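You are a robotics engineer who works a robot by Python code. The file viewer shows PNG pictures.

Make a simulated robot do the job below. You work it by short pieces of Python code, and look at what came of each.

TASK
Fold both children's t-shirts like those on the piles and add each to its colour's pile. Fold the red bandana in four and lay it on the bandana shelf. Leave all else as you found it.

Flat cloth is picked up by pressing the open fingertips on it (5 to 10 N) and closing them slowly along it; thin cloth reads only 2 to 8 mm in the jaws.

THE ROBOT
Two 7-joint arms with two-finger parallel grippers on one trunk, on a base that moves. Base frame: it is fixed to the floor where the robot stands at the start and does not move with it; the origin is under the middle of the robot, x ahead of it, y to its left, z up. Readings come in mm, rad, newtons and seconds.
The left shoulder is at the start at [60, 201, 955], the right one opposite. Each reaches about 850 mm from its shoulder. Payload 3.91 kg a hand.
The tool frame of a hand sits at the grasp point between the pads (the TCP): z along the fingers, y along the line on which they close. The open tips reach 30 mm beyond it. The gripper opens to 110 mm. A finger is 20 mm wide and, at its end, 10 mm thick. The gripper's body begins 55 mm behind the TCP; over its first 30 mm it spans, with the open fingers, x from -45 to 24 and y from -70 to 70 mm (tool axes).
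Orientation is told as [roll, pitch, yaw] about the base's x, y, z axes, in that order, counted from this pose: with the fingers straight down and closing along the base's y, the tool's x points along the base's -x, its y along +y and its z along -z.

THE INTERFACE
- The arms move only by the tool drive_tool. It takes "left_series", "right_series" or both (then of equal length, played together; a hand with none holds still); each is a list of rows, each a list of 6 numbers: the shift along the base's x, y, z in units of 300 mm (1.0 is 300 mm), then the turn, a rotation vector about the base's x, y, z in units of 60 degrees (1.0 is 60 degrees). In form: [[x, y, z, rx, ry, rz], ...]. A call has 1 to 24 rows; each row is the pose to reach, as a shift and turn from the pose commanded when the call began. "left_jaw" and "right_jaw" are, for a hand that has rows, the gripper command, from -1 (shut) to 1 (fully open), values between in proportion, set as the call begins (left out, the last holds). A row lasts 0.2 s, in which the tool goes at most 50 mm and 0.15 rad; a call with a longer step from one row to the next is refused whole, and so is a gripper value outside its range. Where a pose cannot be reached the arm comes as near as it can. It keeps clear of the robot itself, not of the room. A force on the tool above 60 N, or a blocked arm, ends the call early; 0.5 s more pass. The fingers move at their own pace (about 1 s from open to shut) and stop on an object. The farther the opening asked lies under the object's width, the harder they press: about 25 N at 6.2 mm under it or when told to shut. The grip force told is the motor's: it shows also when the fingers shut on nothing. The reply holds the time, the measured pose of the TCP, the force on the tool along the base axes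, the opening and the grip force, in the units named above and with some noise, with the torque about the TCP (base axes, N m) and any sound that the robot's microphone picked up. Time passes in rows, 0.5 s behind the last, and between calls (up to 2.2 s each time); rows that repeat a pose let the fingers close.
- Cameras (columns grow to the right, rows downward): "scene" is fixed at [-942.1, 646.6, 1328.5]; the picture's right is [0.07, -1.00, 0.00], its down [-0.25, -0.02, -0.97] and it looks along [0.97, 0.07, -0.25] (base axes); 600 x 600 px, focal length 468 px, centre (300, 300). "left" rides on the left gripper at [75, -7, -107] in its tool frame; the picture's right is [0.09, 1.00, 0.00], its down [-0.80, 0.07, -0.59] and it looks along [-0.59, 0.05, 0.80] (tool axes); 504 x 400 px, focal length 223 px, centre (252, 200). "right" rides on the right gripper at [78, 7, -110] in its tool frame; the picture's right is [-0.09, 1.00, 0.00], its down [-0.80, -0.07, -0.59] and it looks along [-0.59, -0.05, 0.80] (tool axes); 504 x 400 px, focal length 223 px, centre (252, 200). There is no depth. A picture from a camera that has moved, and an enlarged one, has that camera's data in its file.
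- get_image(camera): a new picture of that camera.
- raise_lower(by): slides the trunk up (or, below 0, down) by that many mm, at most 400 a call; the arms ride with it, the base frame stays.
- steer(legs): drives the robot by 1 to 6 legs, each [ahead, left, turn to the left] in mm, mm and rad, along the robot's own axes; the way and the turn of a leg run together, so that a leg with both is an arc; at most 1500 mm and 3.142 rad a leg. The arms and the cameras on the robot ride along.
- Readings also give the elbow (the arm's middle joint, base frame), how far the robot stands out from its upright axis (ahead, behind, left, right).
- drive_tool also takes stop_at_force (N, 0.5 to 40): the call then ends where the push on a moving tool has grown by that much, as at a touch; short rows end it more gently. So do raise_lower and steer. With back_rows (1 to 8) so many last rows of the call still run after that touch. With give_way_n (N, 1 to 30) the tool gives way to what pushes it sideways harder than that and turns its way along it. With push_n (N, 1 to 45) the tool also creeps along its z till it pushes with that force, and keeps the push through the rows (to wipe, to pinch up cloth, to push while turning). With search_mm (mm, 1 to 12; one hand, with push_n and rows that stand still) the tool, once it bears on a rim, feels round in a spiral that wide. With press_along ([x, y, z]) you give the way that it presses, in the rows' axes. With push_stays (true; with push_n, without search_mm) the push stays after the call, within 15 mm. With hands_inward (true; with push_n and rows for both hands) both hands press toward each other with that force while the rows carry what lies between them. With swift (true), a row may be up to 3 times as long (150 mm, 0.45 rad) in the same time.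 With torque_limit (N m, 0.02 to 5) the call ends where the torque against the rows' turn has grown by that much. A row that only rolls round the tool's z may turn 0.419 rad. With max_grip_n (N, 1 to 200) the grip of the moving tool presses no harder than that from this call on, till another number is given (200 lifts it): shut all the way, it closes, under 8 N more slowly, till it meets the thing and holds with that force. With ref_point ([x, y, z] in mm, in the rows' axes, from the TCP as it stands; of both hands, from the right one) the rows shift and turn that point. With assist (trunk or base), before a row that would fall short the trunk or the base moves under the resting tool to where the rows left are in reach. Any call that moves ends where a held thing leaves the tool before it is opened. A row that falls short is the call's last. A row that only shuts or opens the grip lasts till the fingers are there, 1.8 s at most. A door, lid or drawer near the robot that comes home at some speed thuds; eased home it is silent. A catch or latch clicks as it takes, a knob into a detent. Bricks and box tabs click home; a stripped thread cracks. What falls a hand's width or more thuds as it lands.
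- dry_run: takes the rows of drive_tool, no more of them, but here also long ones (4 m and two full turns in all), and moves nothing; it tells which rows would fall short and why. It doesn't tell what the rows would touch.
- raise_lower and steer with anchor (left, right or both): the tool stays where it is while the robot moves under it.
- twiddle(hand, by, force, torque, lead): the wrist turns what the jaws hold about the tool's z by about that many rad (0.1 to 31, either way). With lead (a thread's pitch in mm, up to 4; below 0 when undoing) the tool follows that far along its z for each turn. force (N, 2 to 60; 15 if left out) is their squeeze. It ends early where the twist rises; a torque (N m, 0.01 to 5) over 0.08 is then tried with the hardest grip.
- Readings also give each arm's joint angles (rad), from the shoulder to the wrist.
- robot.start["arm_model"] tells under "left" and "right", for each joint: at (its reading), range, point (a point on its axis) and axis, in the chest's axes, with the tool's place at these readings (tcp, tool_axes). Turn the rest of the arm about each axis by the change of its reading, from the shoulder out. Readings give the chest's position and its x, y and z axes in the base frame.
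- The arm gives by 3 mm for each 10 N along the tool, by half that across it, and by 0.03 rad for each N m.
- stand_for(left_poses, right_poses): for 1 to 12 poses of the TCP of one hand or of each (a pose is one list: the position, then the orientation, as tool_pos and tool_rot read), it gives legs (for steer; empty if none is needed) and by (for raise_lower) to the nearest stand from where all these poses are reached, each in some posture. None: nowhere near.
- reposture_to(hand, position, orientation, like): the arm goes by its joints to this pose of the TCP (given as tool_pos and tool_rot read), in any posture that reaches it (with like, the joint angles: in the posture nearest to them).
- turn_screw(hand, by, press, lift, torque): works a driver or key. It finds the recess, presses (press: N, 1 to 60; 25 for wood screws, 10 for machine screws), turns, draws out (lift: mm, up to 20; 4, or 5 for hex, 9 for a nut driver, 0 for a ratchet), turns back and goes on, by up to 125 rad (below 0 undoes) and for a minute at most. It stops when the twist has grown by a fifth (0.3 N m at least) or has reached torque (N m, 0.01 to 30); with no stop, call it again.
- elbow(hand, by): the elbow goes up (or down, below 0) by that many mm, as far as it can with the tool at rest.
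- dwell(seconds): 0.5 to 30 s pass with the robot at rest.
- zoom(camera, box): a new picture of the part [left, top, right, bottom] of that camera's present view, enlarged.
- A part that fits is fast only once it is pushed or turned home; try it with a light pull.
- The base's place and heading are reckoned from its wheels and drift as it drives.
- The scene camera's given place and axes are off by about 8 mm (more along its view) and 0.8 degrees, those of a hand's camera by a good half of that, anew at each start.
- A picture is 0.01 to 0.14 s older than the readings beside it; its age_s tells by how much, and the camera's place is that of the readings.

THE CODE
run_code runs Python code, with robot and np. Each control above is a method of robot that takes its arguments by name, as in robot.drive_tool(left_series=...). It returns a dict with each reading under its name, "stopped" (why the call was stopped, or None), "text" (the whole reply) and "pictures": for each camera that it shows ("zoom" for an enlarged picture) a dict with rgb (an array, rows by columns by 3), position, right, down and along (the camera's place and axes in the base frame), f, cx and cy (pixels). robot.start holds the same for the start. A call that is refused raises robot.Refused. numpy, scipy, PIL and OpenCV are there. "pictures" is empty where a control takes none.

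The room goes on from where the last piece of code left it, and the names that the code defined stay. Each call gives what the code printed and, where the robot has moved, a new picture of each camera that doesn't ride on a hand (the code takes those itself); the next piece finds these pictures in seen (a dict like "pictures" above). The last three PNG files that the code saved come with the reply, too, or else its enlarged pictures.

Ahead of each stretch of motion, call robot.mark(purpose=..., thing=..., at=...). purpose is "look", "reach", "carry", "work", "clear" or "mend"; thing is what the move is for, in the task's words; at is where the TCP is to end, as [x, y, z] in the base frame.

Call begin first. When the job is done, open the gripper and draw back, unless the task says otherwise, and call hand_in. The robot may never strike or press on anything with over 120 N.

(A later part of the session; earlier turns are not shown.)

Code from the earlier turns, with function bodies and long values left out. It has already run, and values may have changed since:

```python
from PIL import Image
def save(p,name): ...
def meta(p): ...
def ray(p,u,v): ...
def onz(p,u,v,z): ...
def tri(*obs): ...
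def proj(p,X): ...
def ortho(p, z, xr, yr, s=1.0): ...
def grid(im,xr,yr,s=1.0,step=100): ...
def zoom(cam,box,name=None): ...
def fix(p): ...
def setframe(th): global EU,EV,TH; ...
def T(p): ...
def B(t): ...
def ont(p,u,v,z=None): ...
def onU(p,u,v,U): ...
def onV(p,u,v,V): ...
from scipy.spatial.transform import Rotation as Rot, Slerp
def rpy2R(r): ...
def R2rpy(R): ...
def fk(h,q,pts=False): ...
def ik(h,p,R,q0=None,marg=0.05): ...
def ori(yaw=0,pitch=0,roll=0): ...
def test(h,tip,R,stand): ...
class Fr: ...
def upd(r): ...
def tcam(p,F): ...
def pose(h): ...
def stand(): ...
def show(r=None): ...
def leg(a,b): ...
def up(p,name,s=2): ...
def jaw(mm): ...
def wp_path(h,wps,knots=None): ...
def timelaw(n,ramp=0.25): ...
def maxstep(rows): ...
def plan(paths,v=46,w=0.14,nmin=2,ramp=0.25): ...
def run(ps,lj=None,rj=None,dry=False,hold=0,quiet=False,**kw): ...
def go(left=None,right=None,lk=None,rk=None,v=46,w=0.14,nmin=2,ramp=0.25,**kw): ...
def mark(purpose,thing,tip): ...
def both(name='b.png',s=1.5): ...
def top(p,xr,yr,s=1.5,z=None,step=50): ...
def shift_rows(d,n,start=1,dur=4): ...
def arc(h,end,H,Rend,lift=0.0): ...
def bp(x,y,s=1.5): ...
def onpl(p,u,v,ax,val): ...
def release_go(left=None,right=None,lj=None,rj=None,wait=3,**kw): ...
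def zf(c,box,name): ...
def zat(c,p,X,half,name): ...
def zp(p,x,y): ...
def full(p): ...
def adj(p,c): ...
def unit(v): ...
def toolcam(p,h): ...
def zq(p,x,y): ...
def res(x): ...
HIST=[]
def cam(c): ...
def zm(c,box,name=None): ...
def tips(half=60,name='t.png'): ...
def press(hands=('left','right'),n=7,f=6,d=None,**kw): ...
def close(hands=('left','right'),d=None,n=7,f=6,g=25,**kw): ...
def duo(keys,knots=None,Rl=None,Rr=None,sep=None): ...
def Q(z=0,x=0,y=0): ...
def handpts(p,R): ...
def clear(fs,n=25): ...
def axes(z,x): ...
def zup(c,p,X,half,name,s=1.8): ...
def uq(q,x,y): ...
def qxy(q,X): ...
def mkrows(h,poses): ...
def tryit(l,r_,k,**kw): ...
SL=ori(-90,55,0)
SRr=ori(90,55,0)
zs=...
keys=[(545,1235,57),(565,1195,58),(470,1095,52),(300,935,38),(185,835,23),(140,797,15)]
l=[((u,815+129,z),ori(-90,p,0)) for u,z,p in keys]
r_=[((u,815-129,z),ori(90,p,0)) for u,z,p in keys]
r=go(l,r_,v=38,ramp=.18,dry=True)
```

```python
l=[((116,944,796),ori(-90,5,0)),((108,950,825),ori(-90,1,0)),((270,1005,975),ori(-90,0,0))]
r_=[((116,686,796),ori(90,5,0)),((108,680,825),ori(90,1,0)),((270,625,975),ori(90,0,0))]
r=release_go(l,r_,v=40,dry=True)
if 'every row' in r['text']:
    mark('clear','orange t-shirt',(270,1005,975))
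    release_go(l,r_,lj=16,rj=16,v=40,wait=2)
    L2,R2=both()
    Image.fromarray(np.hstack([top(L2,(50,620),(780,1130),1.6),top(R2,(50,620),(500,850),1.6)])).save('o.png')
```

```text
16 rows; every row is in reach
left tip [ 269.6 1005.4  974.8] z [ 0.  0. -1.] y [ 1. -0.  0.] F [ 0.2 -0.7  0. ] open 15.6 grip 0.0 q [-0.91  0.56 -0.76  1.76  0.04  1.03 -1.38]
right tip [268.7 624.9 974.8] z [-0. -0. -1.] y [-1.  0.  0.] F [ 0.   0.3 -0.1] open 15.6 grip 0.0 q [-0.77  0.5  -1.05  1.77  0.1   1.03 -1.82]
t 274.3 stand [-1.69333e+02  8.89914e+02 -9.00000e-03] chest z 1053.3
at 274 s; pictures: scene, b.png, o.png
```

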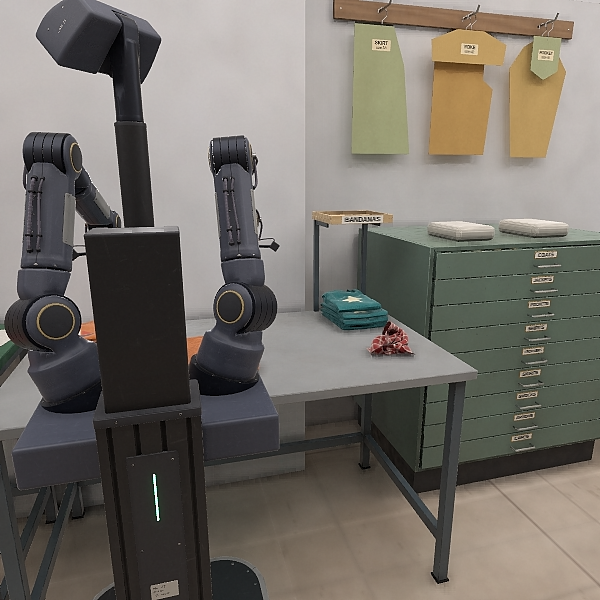

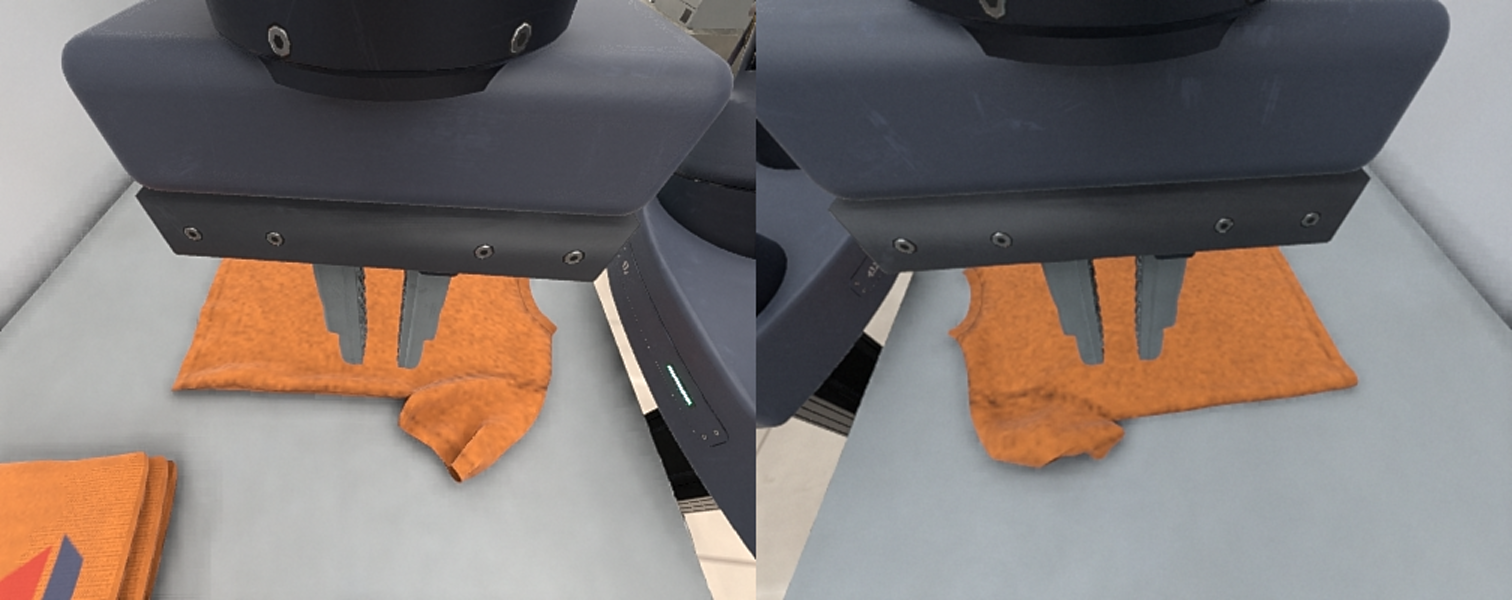

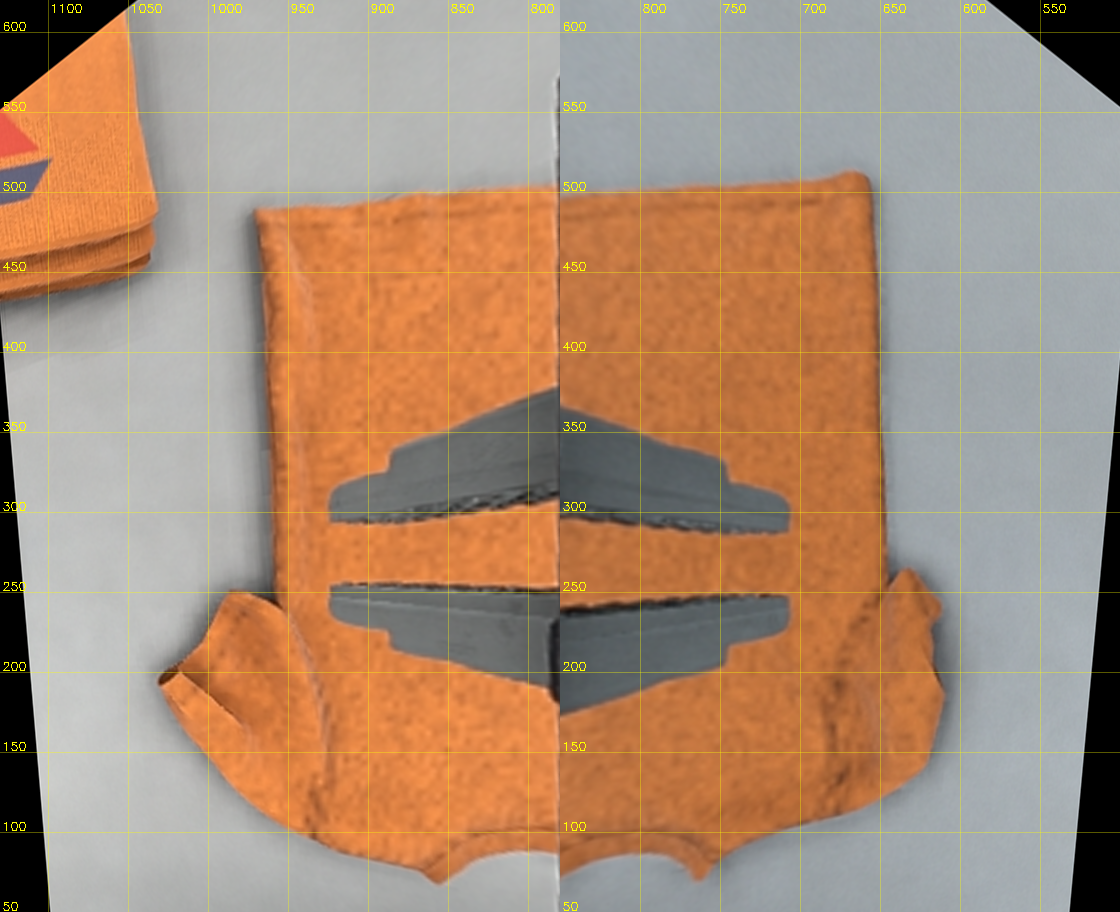

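```python
q1=zat('left',L2,(180,980,790),70,'z1.png')
q2=zat('right',R2,(190,640,790),70,'z2.png')
old=[p for c,t,p in HIST if c=='left' and 249<t<251][-1] if any(c=='left' and 249<t<251 for c,t,p in HIST) else [p for c,t,p in HIST if c=='left' and 247<t<252][-1]
old2=[p for c,t,p in HIST if c=='left' and 187<t<189][-1]
Image.fromarray(np.hstack([top(old,(380,700),(1000,1280),2,832),top(old2,(380,700),(1000,1280),2,832)])).save('o.png')
```

```text
at 274 s; pictures: z1.png, z2.png, o.png
```

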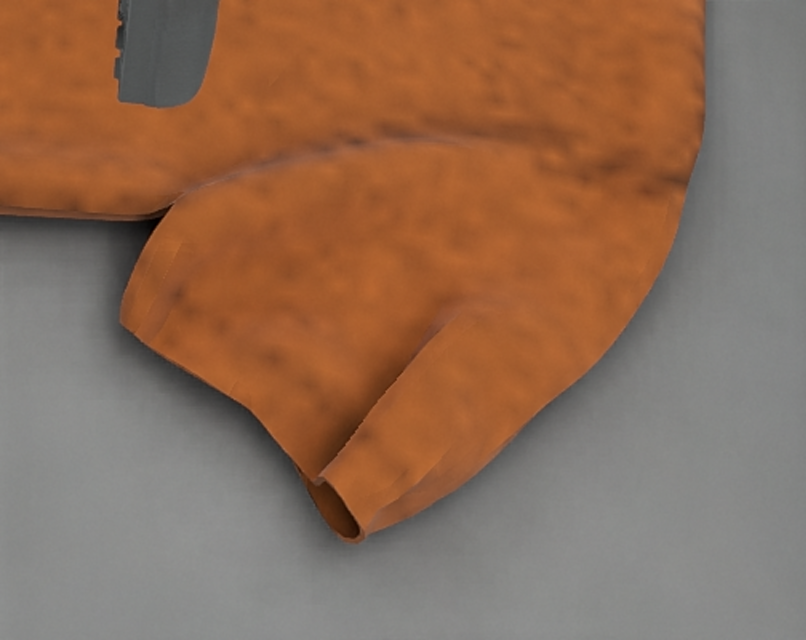

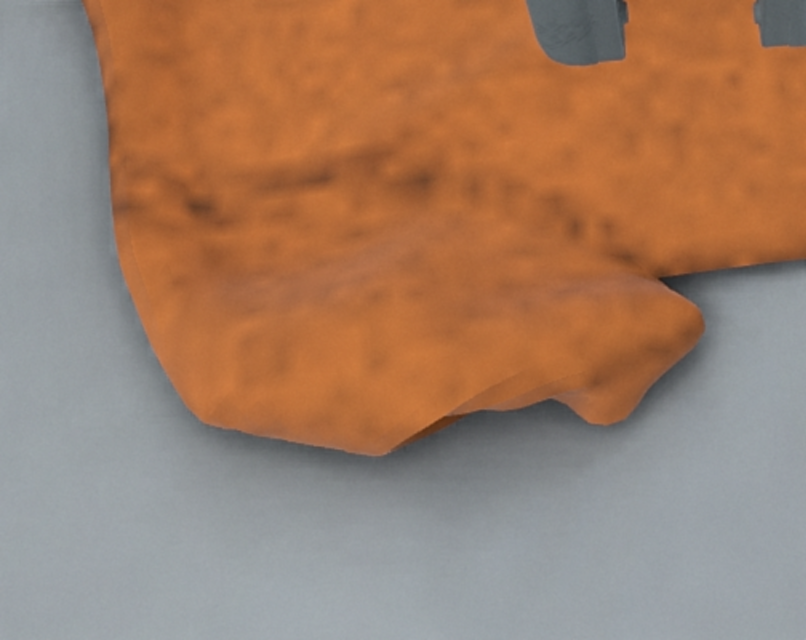

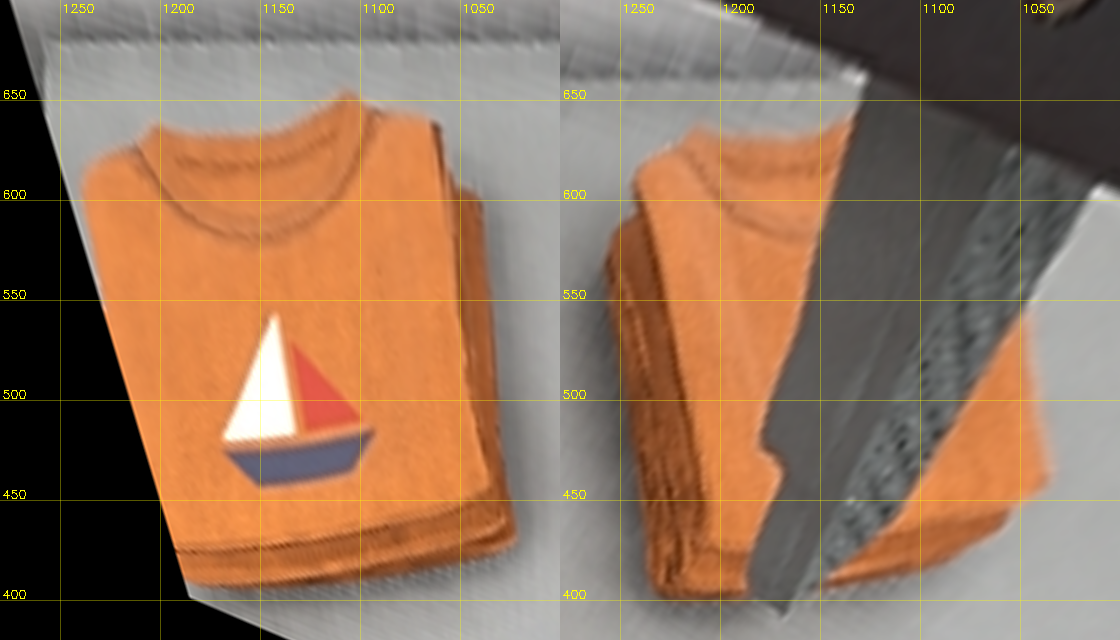

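```python
def seq_dry(L,Rr,n=4):
    ps={}
    for h,w in (('left',L),('right',Rr)):
        f=wp_path(h,w,np.arange(1,len(w)+1)/len(w)); ps[h]=[f(s) for s in np.arange(1,n*len(w)+1)/(n*len(w))]
    return run(ps,dry=True)
A_near=[((198,1017,860),ori(0,0,0)),((198,1017,785),ori(0,0,0)),((195,900,860),ori(0,0,18)),((195,782,800),ori(0,0,35))]
A_far=[((480,954,860),ori(0,20,0)),((480,954,786),ori(0,20,0)),((480,905,815),ori(0,20,18)),((480,864,800),ori(0,20,35))]
print('left near'); seq_dry(A_near,A_far)
print('right near'); seq_dry(A_far,A_near)
```

```text
left near
16 rows; left hand would fall short: row 11, 12 (row 11: the arm would meet the other arm; short by 48.0 mm and 0.087 rad; another posture of the arm reaches the last pose; with assist the robot looks for a place from which the rows are in reach)
right near
16 rows; every row is in reach
at 274 s; pictures: scene
```

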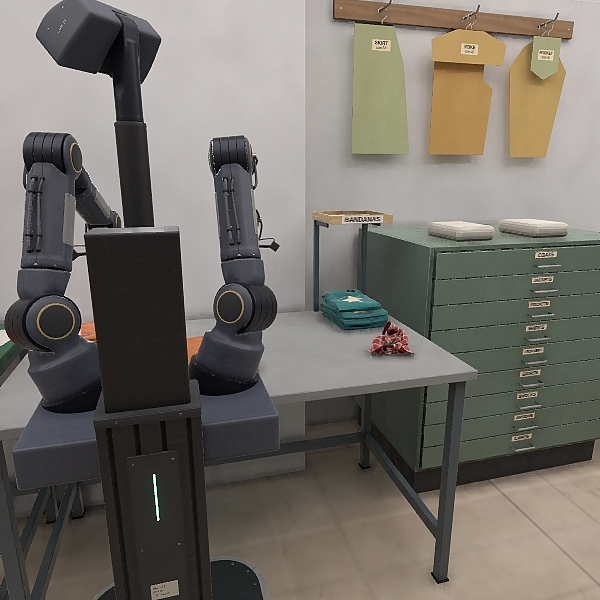

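```python
for pf in (20,35):
    B_near=[((185,628,860),ori(0,0,0)),((185,628,785),ori(0,0,0)),((185,720,850),ori(0,0,-15)),((185,800,800),ori(0,0,-30))]
    B_far=[((495,672,860),ori(0,pf,0)),((495,672,786),ori(0,pf,0)),((495,720,815),ori(0,pf,-15)),((495,762,800),ori(0,pf,-30))]
    print(pf,'left near'); seq_dry(B_near,B_far)
    print(pf,'right near'); seq_dry(B_far,B_near)
```

```text
20 left near
16 rows; left hand would fall short: row 4 (row 4: the arm would meet the other arm; short by 8.0 mm and 0.07 rad; another posture of the arm reaches the last pose; with assist the robot looks for a place from which the rows are in reach)
20 right near
16 rows; left hand would fall short: row 4, 5, 6, 7, 8, 9 (row 4: joint 4 at its end (1 is at the shoulder); short by 29.0 mm and 0.262 rad; another posture of the arm reaches the last pose; with assist the robot looks for a place from which the rows are in reach)
35 left near
16 rows; every row is in reach
35 right near
16 rows; every row is in reach
at 274 s; pictures: scene
```

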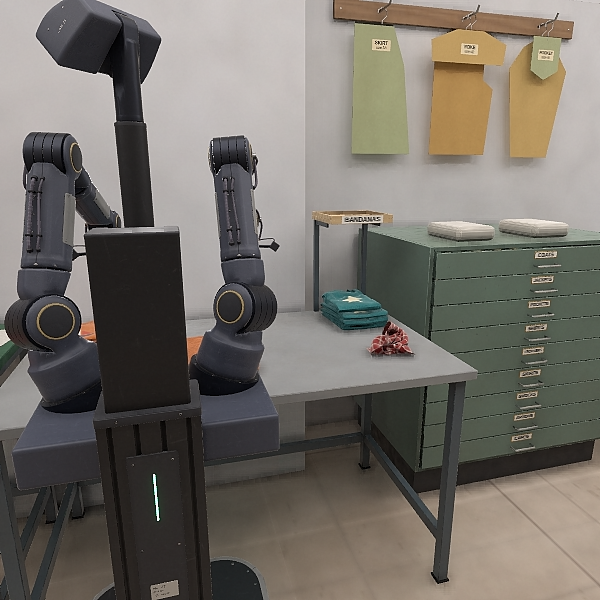

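```python
l=[((400,800,900),ori(-35,22,0)),((497,672,815),ori(0,34,0))]; r_=[((205,622,890),ori(35,0,0)),((178,622,830),ori(0,0,0))]
r=go(l,r_,lk=[.6,1],rk=[.6,1],dry=True)
if 'every row' in r['text']:
    mark('reach','orange t-shirt',(178,622,785))
    go(l,r_,lk=[.6,1],rk=[.6,1],lj=28,rj=32)
    L2,R2=both()
    q3=zat('right',R2,(185,630,790),100,'z2.png')
    Image.fromarray(np.hstack([top(L2,(440,560),(610,730),4,785,20),top(R2,(130,250),(570,690),4,790,20)])).save('o.png')
```

```text
15 rows; every row is in reach
left tip [496.7 671.5 815.4] z [ 0.56  0.   -0.83] y [-0.  1.  0.] F [ 0.5 -0.8  0.1] open 27.7 grip 0.1 q [-0.89  1.77 -1.13  0.47  0.56  0.87  0.71]
right tip [178.  622.8 829.9] z [-0.  0. -1.] y [-0.  1.  0.] F [-0.1  0.1 -0.1] open 31.6 grip 0.1 q [-0.71  0.79 -1.16  2.21  0.76  0.57 -0.92]
t 278.5 stand [-1.69239e+02  8.89881e+02 -9.00000e-03] chest z 1052.6
at 278 s; pictures: scene, b.png, z2.png, o.png
```

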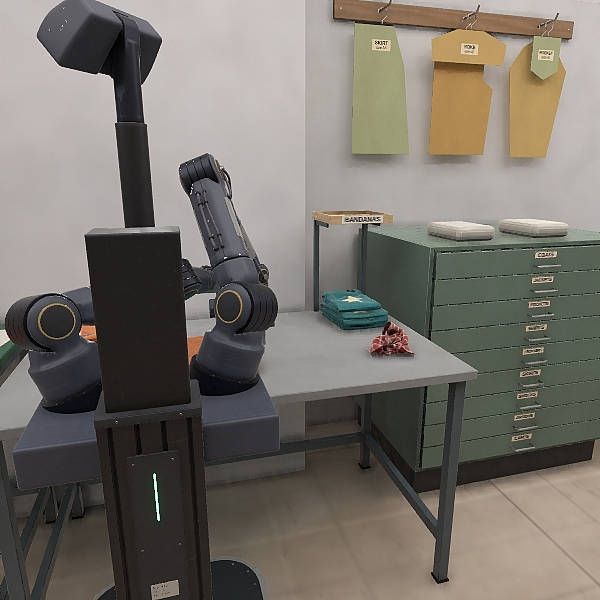

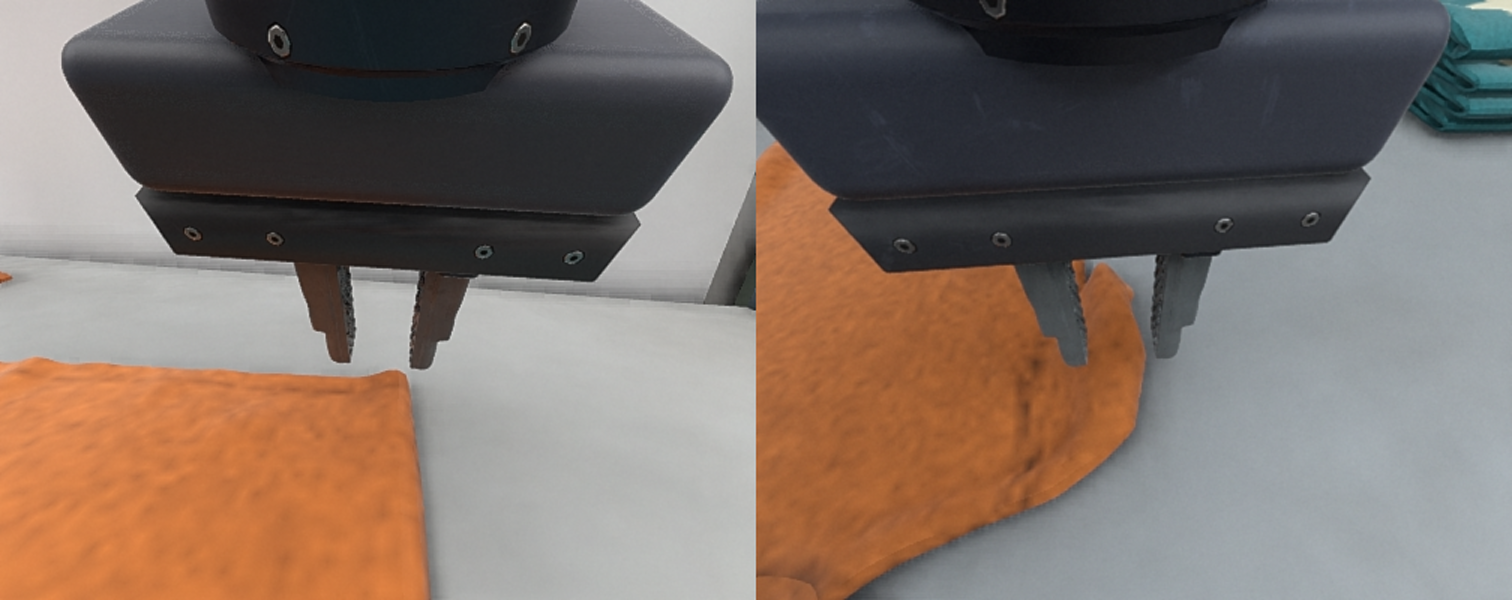

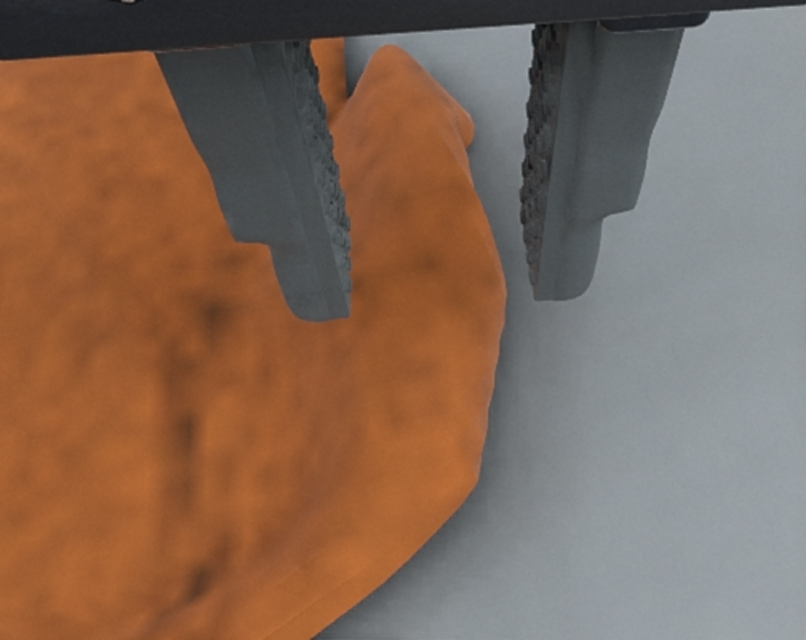

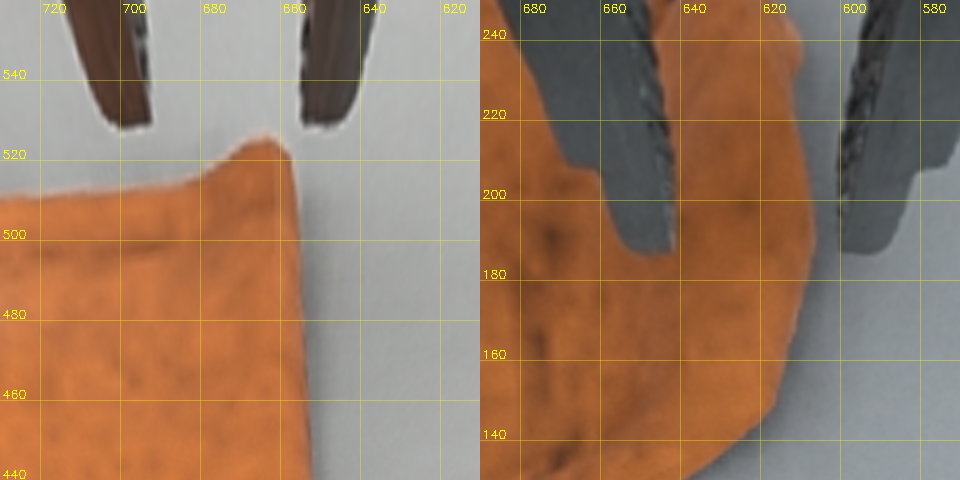

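```python
go([((497,669,790),ori(0,34,0))],[((180,620,787),ori(0,0,0))],v=20,quiet=True)
press(n=6,f=6)
mark('work','orange t-shirt',(180,628,784))
close(d={'left':[0,8,0],'right':[0,8,0]},f=6,g=30)
tips(80);
```

```text
left tip [497.1 669.  787.7] z [ 0.56 -0.01 -0.83] y [ 0.01  1.   -0.  ] F [ 0.1 -0.5  6.6] open 27.7 grip 0.3 q [-0.87  1.82 -1.13  0.44  0.55  0.83  0.74]
right tip [180.6 619.5 783.3] z [ 0. -0. -1.] y [ 0.01  1.   -0.  ] F [-0.2  0.4  7.1] open 31.6 grip 0.6 q [-0.51  0.85 -0.94  2.2   0.87  0.4  -1.02]
t 280.8 stand [-1.69239e+02  8.89881e+02 -9.00000e-03] chest z 1052.7
left tip [496.9 675.2 787.8] z [ 0.57 -0.01 -0.82] y [ 0.01  1.   -0.01] F [ 0.1 -2.6  6.3] open 2.3 grip 9.8 q [-0.89  1.8  -1.11  0.52  0.56  0.78  0.71]
right tip [180.4 627.1 783.6] z [ 0.01 -0.   -1.  ] y [ 0.01  1.   -0.  ] F [ 0.2 -1.9  5.8] open 3.5 grip 25.4 q [-0.53  0.85 -0.94  2.21  0.88  0.4  -1.  ]
t 287.2 stand [-1.69272e+02  8.89787e+02 -9.00000e-03] chest z 1052.7
at 287 s; pictures: scene, t.png
```

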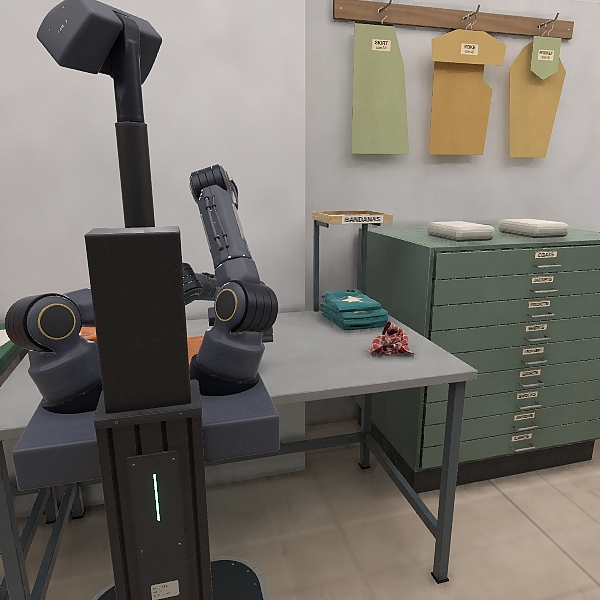

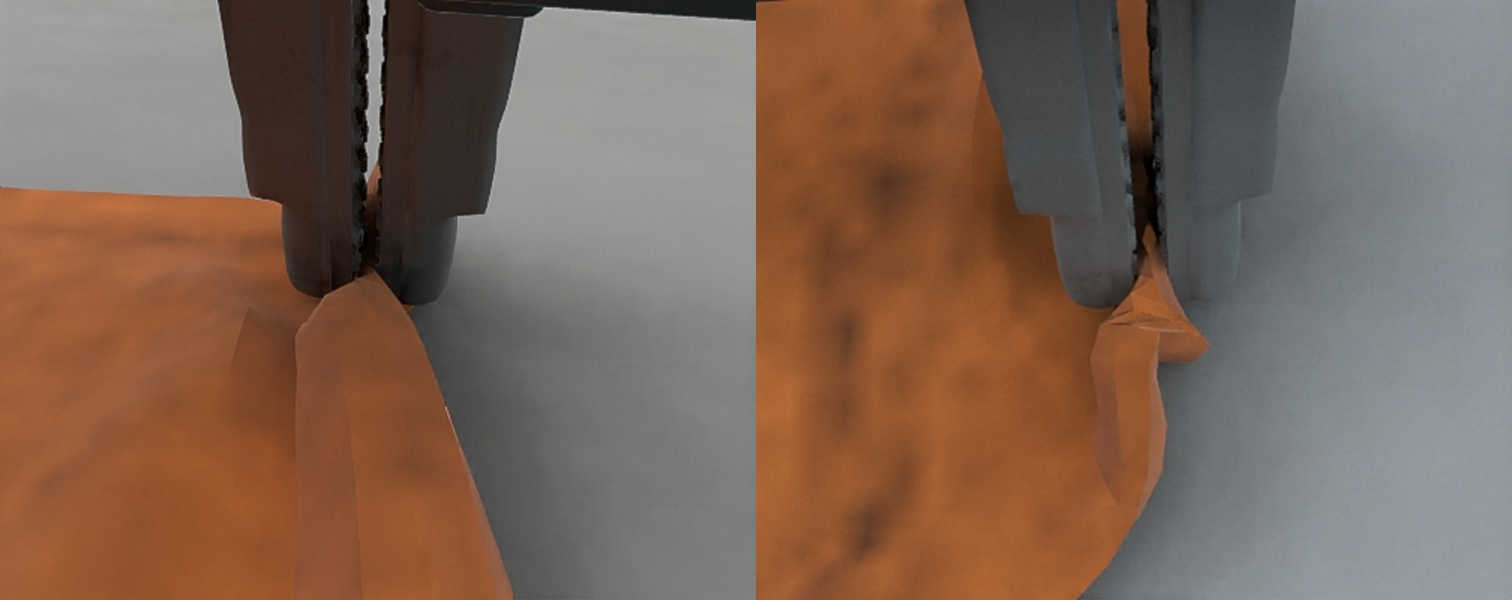

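```python
def arc2(h,end,H,Rend):
    p0,R0=pose(h); end=np.array(end,float); sl=Slerp([0,1],Rot.from_matrix([R0,Rend]))
    def f(s):
        a=np.pi*s; k=0.3*(1-np.cos(a))/2+0.7*s
        p=p0+(end-p0)*k; p[2]=p0[2]+(end[2]-p0[2])*s+H*np.sin(a)
        return p,sl(np.clip(s,0,1)).as_matrix()
    return f
fl=arc2('left',(497,763,800),26,ori(0,34,-32)); fr=arc2('right',(180,802,800),54,ori(0,0,-32))
r=go(fl,fr,v=26,dry=True)
if 'every row' in r['text']:
    mark('work','orange t-shirt',(180,802,800))
    go(fl,fr,v=26)
    L2,R2=both()
    Image.fromarray(np.hstack([top(L2,(380,560),(680,880),3,786,20),top(R2,(80,260),(680,880),3,786,20)])).save('o.png')
```

```text
12 rows; every row is in reach
left tip [496.6 765.  796.1] z [ 0.55 -0.44 -0.71] y [-0.01  0.85 -0.53] F [ 0.7 -1.4  0.1] open 2.3 grip 8.8 q [-0.16  1.32  0.35  1.24 -1.71  0.25  1.85]
right tip [180.3 802.5 797.8] z [-0.   -0.53 -0.85] y [-0.01  0.85 -0.53] F [-0.2  0.2 -0.2] open 3.5 grip 25.3 q [-1.47  1.58 -1.1   1.9   0.7   0.94  0.08]
t 292.9 stand [-1.69239e+02  8.89881e+02 -9.00000e-03] chest z 1053.7
at 293 s; pictures: scene, b.png, o.png
```

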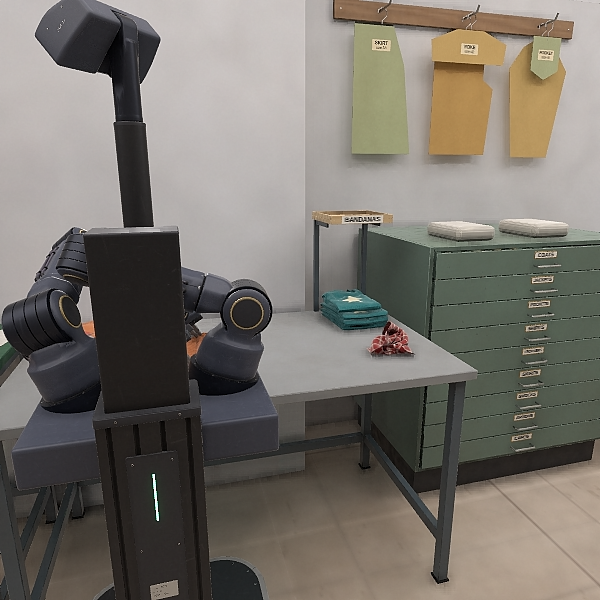

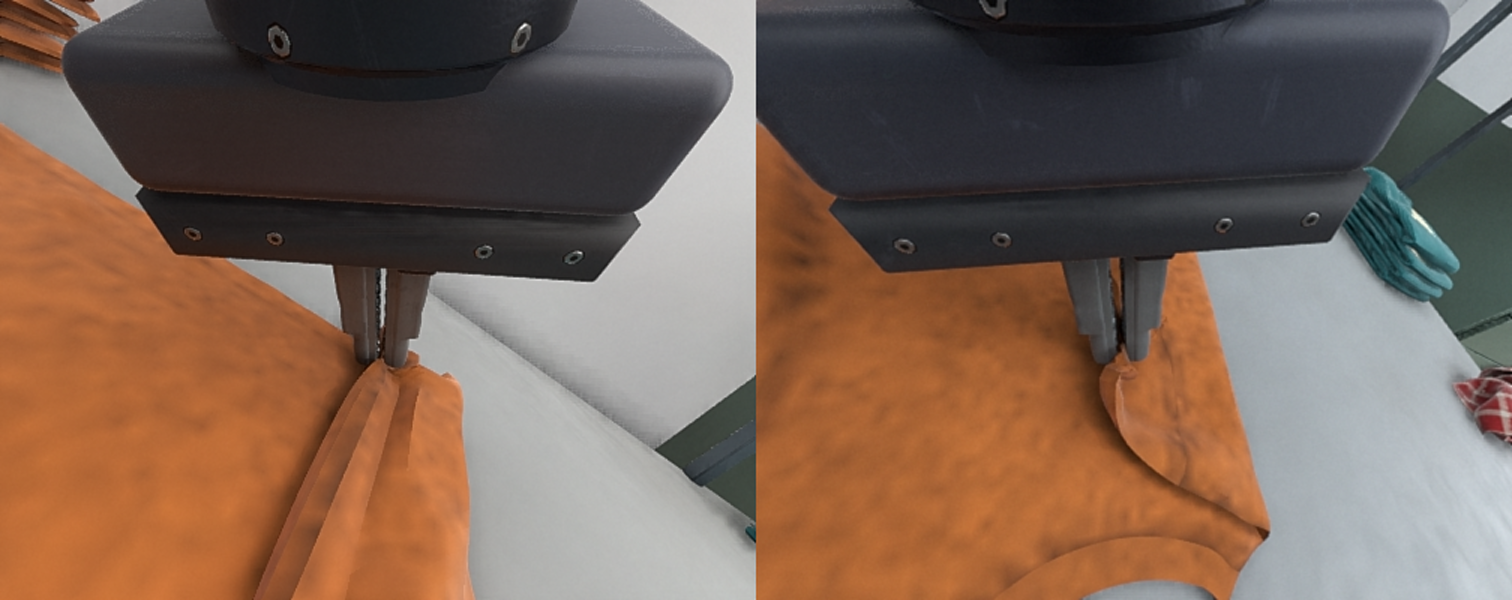

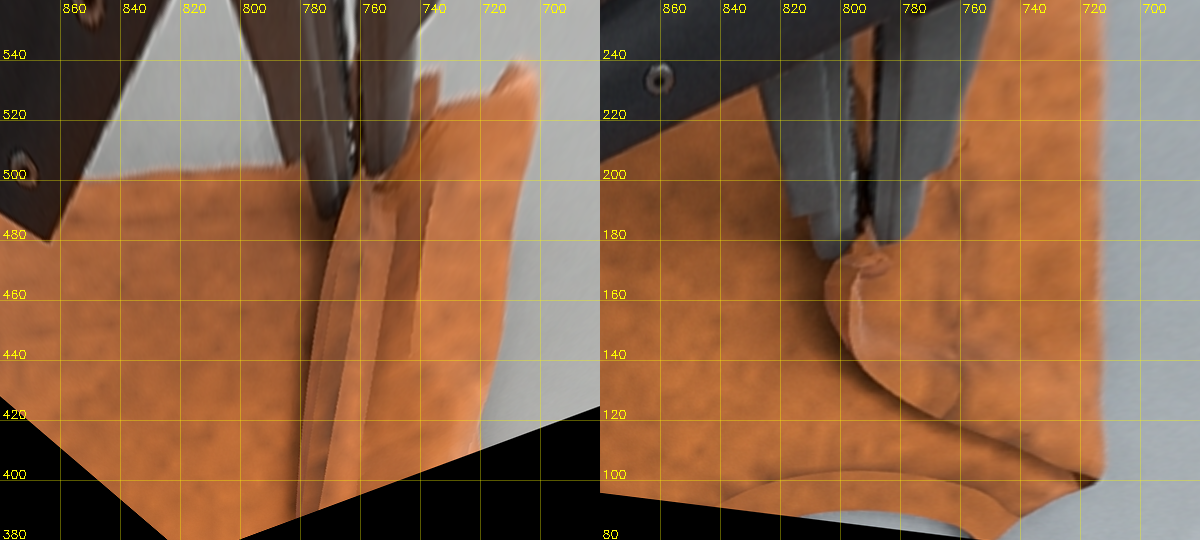

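```python
l=[((497,795,812),ori(0,33,-30)),((450,900,920),ori(0,15,-8))]; r_=[((180,832,815),ori(0,0,-28)),((170,930,940),ori(0,2,-4))]
r=release_go(l,r_,v=40,dry=True)
if 'every row' in r['text']:
    mark('clear','orange t-shirt',(170,930,940))
    release_go(l,r_,lj=18,rj=20,v=40)
    L2,R2=both()
    Image.fromarray(np.hstack([top(L2,(280,580),(680,1060),1.8,786),top(R2,(50,350),(680,1060),1.8,786)])).save('o.png')
```

```text
9 rows; every row is in reach
left tip [449.8 900.3 920.5] z [ 0.26 -0.14 -0.95] y [ 0.    0.99 -0.14] F [ 0.2 -0.8  0.2] open 18.3 grip 0.0 q [-0.    1.    0.64  1.26 -1.    1.03  0.88]
right tip [169.6 929.9 940.4] z [ 0.03 -0.07 -1.  ] y [ 0.01  1.   -0.07] F [-0.1  0.1 -0.6] open 20.7 grip 0.1 q [-1.55  0.94 -1.04  1.86  0.5   1.02  0.31]
t 300.4 stand [-1.69272e+02  8.89787e+02 -9.00000e-03] chest z 1053.4
at 300 s; pictures: scene, b.png, o.png
```

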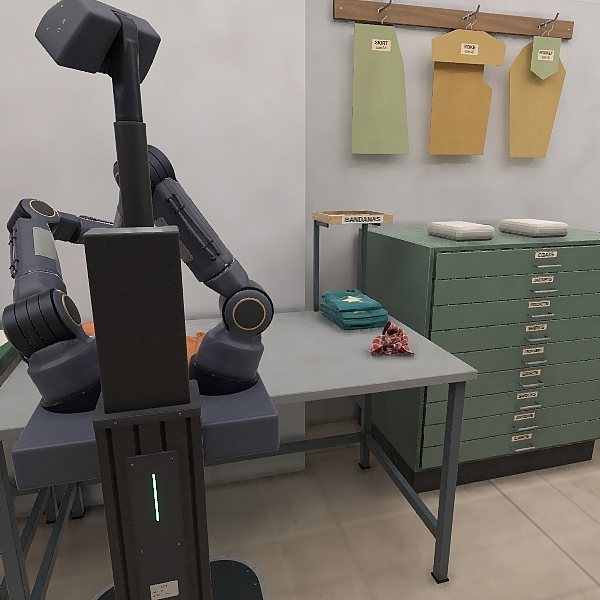

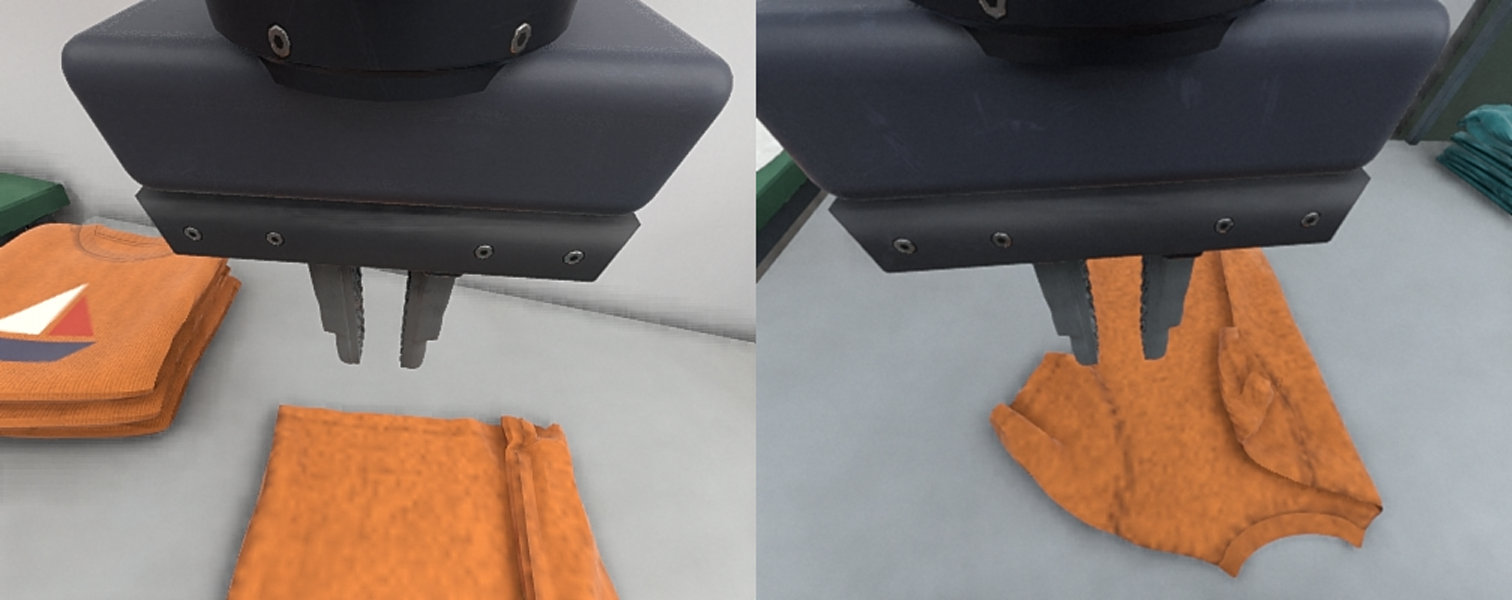

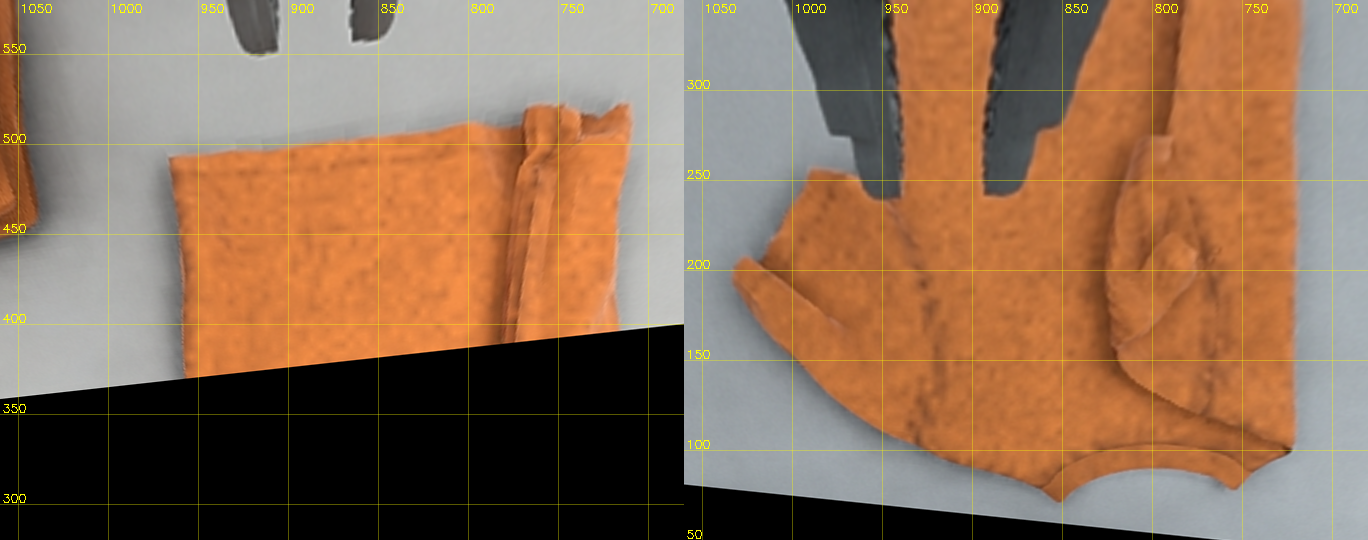

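```python
l=[((478,945,835),ori(0,21,-1)),((483,948,806),ori(0,22,0))]; r_=[((188,1005,850),ori(0,2,0)),((193,1012,815),ori(0,2,0))]
r=go(l,r_,v=40,dry=True)
if 'every row' in r['text']:
    mark('reach','orange t-shirt',(193,1012,785))
    go(l,r_,v=40,lj=28,rj=36)
    L2,R2=both()
    Image.fromarray(np.hstack([top(L2,(420,540),(890,1010),4,786,20),top(R2,(140,260),(950,1070),4,792,20)])).save('o.png')
```

```text
5 rows; every row is in reach
left tip [483.2 947.4 805.5] z [ 0.37  0.   -0.93] y [-0.  1.  0.] F [ 0.4 -0.8  0.4] open 28.5 grip 0.1 q [ 0.    1.16  0.43  1.28 -1.28  0.8   1.03]
right tip [ 192.9 1012.3  814.7] z [ 0.03 -0.   -1.  ] y [0. 1. 0.] F [ 0.   0.3 -0.1] open 36.7 grip 0.1 q [-1.35  1.25 -0.78  1.68  0.73  0.79  0.3 ]
t 301.9 stand [-1.69239e+02  8.89881e+02 -9.00000e-03] chest z 1053.9
at 302 s; pictures: scene, b.png, o.png
```

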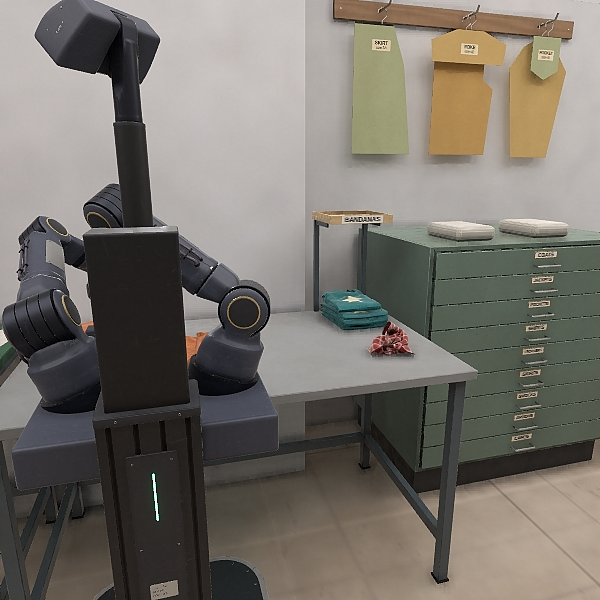

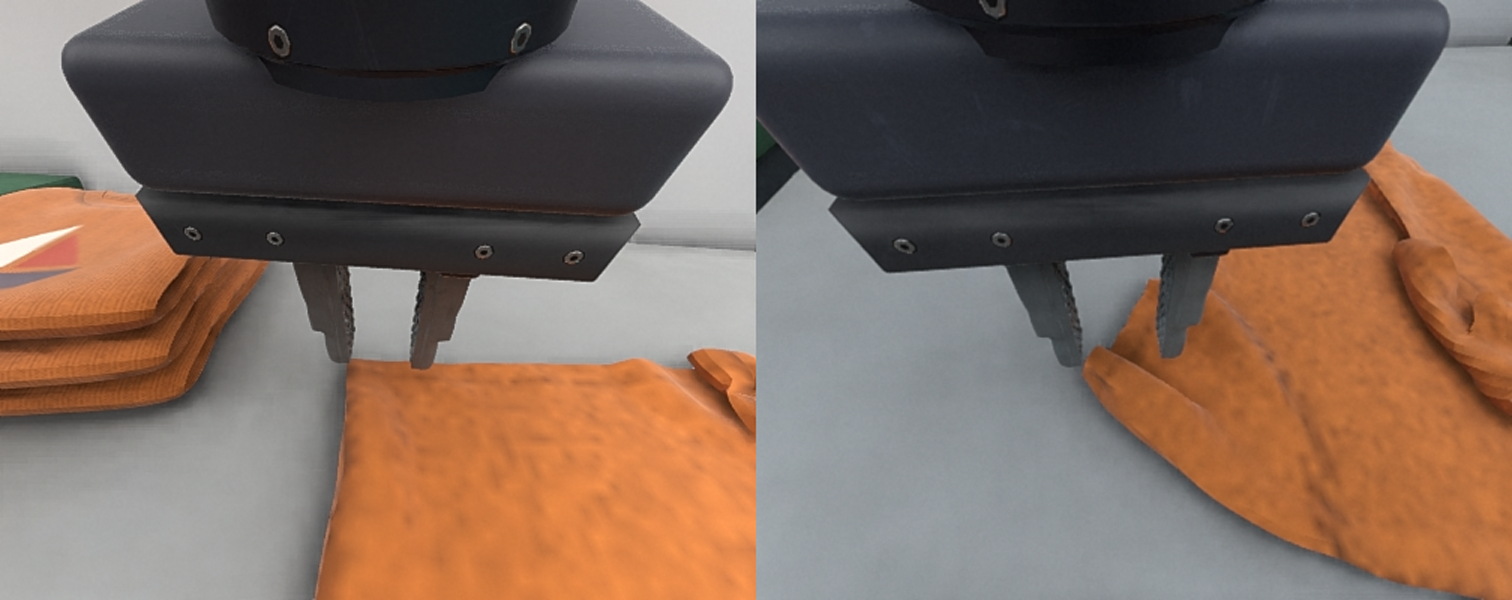

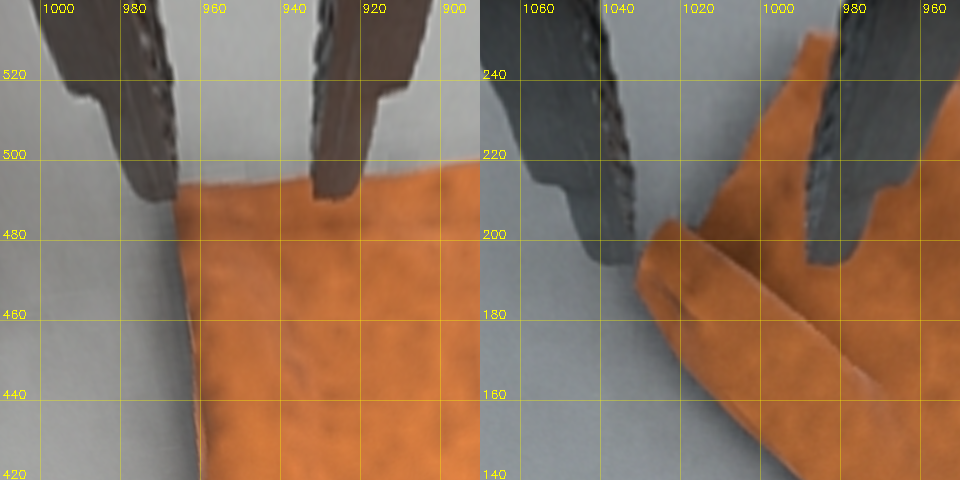

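```python
go([((483,949,788),ori(0,22,0))],[((192,1014,786),ori(0,2,0))],v=16,quiet=True)
press(n=6,f=6)
mark('work','orange t-shirt',(192,1004,784))
close(d={'left':[0,-8,0],'right':[0,-10,0]},f=6,g=30)
tips(80);
```

```text
left tip [483.5 949.2 785.7] z [ 0.38 -0.   -0.93] y [ 0.  1. -0.] F [0.1 0.1 6.4] open 28.1 grip 0.1 q [ 0.02  1.19  0.44  1.28 -1.32  0.78  1.04]
right tip [ 191.9 1013.8  782.2] z [ 0.04 -0.   -1.  ] y [-0.01  1.   -0.  ] F [ 0.2 -0.3  6.6] open 35.5 grip 0.4 q [-1.32  1.31 -0.72  1.67  0.75  0.73  0.28]
t 304.3 stand [-1.69239e+02  8.89881e+02 -9.00000e-03] chest z 1053.4
left tip [484.2 942.4 785.8] z [ 0.37  0.   -0.93] y [0. 1. 0.] F [0.2 0.8 5.9] open 3.9 grip 24.6 q [ 0.    1.2   0.43  1.26 -1.31  0.79  1.04]
right tip [ 192.4 1005.9  782.4] z [ 0.04  0.   -1.  ] y [-0.  1.  0.] F [-0.2  2.   6.3] open 4.7 grip 3.2 q [-1.3   1.29 -0.72  1.7   0.75  0.7   0.26]
t 310.7 stand [-1.69239e+02  8.89881e+02 -9.00000e-03] chest z 1053.3
at 311 s; pictures: scene, t.png
```

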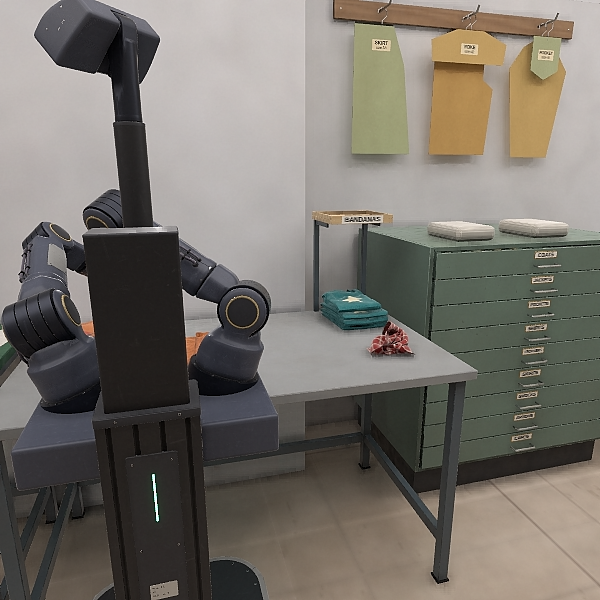

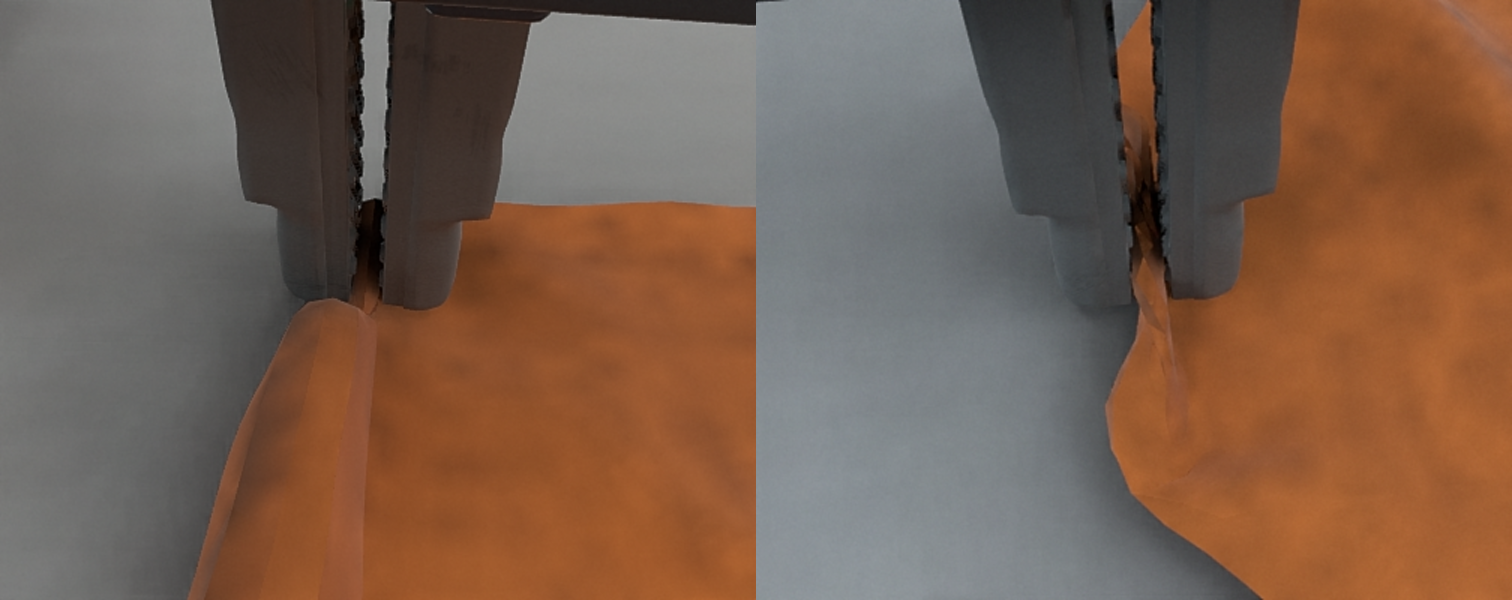

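```python
fl=arc2('left',(484,865,800),23,ori(0,22,32)); fr=arc2('right',(190,798,813),60,ori(0,2,33))
r=go(fl,fr,v=26,dry=True)
if 'every row' in r['text']:
    mark('work','orange t-shirt',(190,798,813))
    go(fl,fr,v=26)
    L2,R2=both()
    Image.fromarray(np.hstack([top(L2,(380,560),(740,940),3,790,20),top(R2,(80,260),(740,940),3,790,20)])).save('o.png')
```

```text
14 rows; every row is in reach
left tip [482.7 863.5 797.3] z [ 0.37  0.49 -0.79] y [-0.    0.85  0.53] F [ 0.4 -0.5  0.5] open 3.5 grip 24.8 q [-0.44  1.55  0.27  0.71 -1.32  1.35  0.94]
right tip [189.  795.5 810.6] z [ 0.03  0.55 -0.84] y [-0.    0.84  0.55] F [ 0.2  0.2 -0.5] open 4.7 grip 3.3 q [-0.19  0.7  -0.36  2.21  1.1   0.52 -1.14]
t 314.7 stand [-1.69239e+02  8.89881e+02 -9.00000e-03] chest z 1053.5
at 315 s; pictures: scene, b.png, o.png
```

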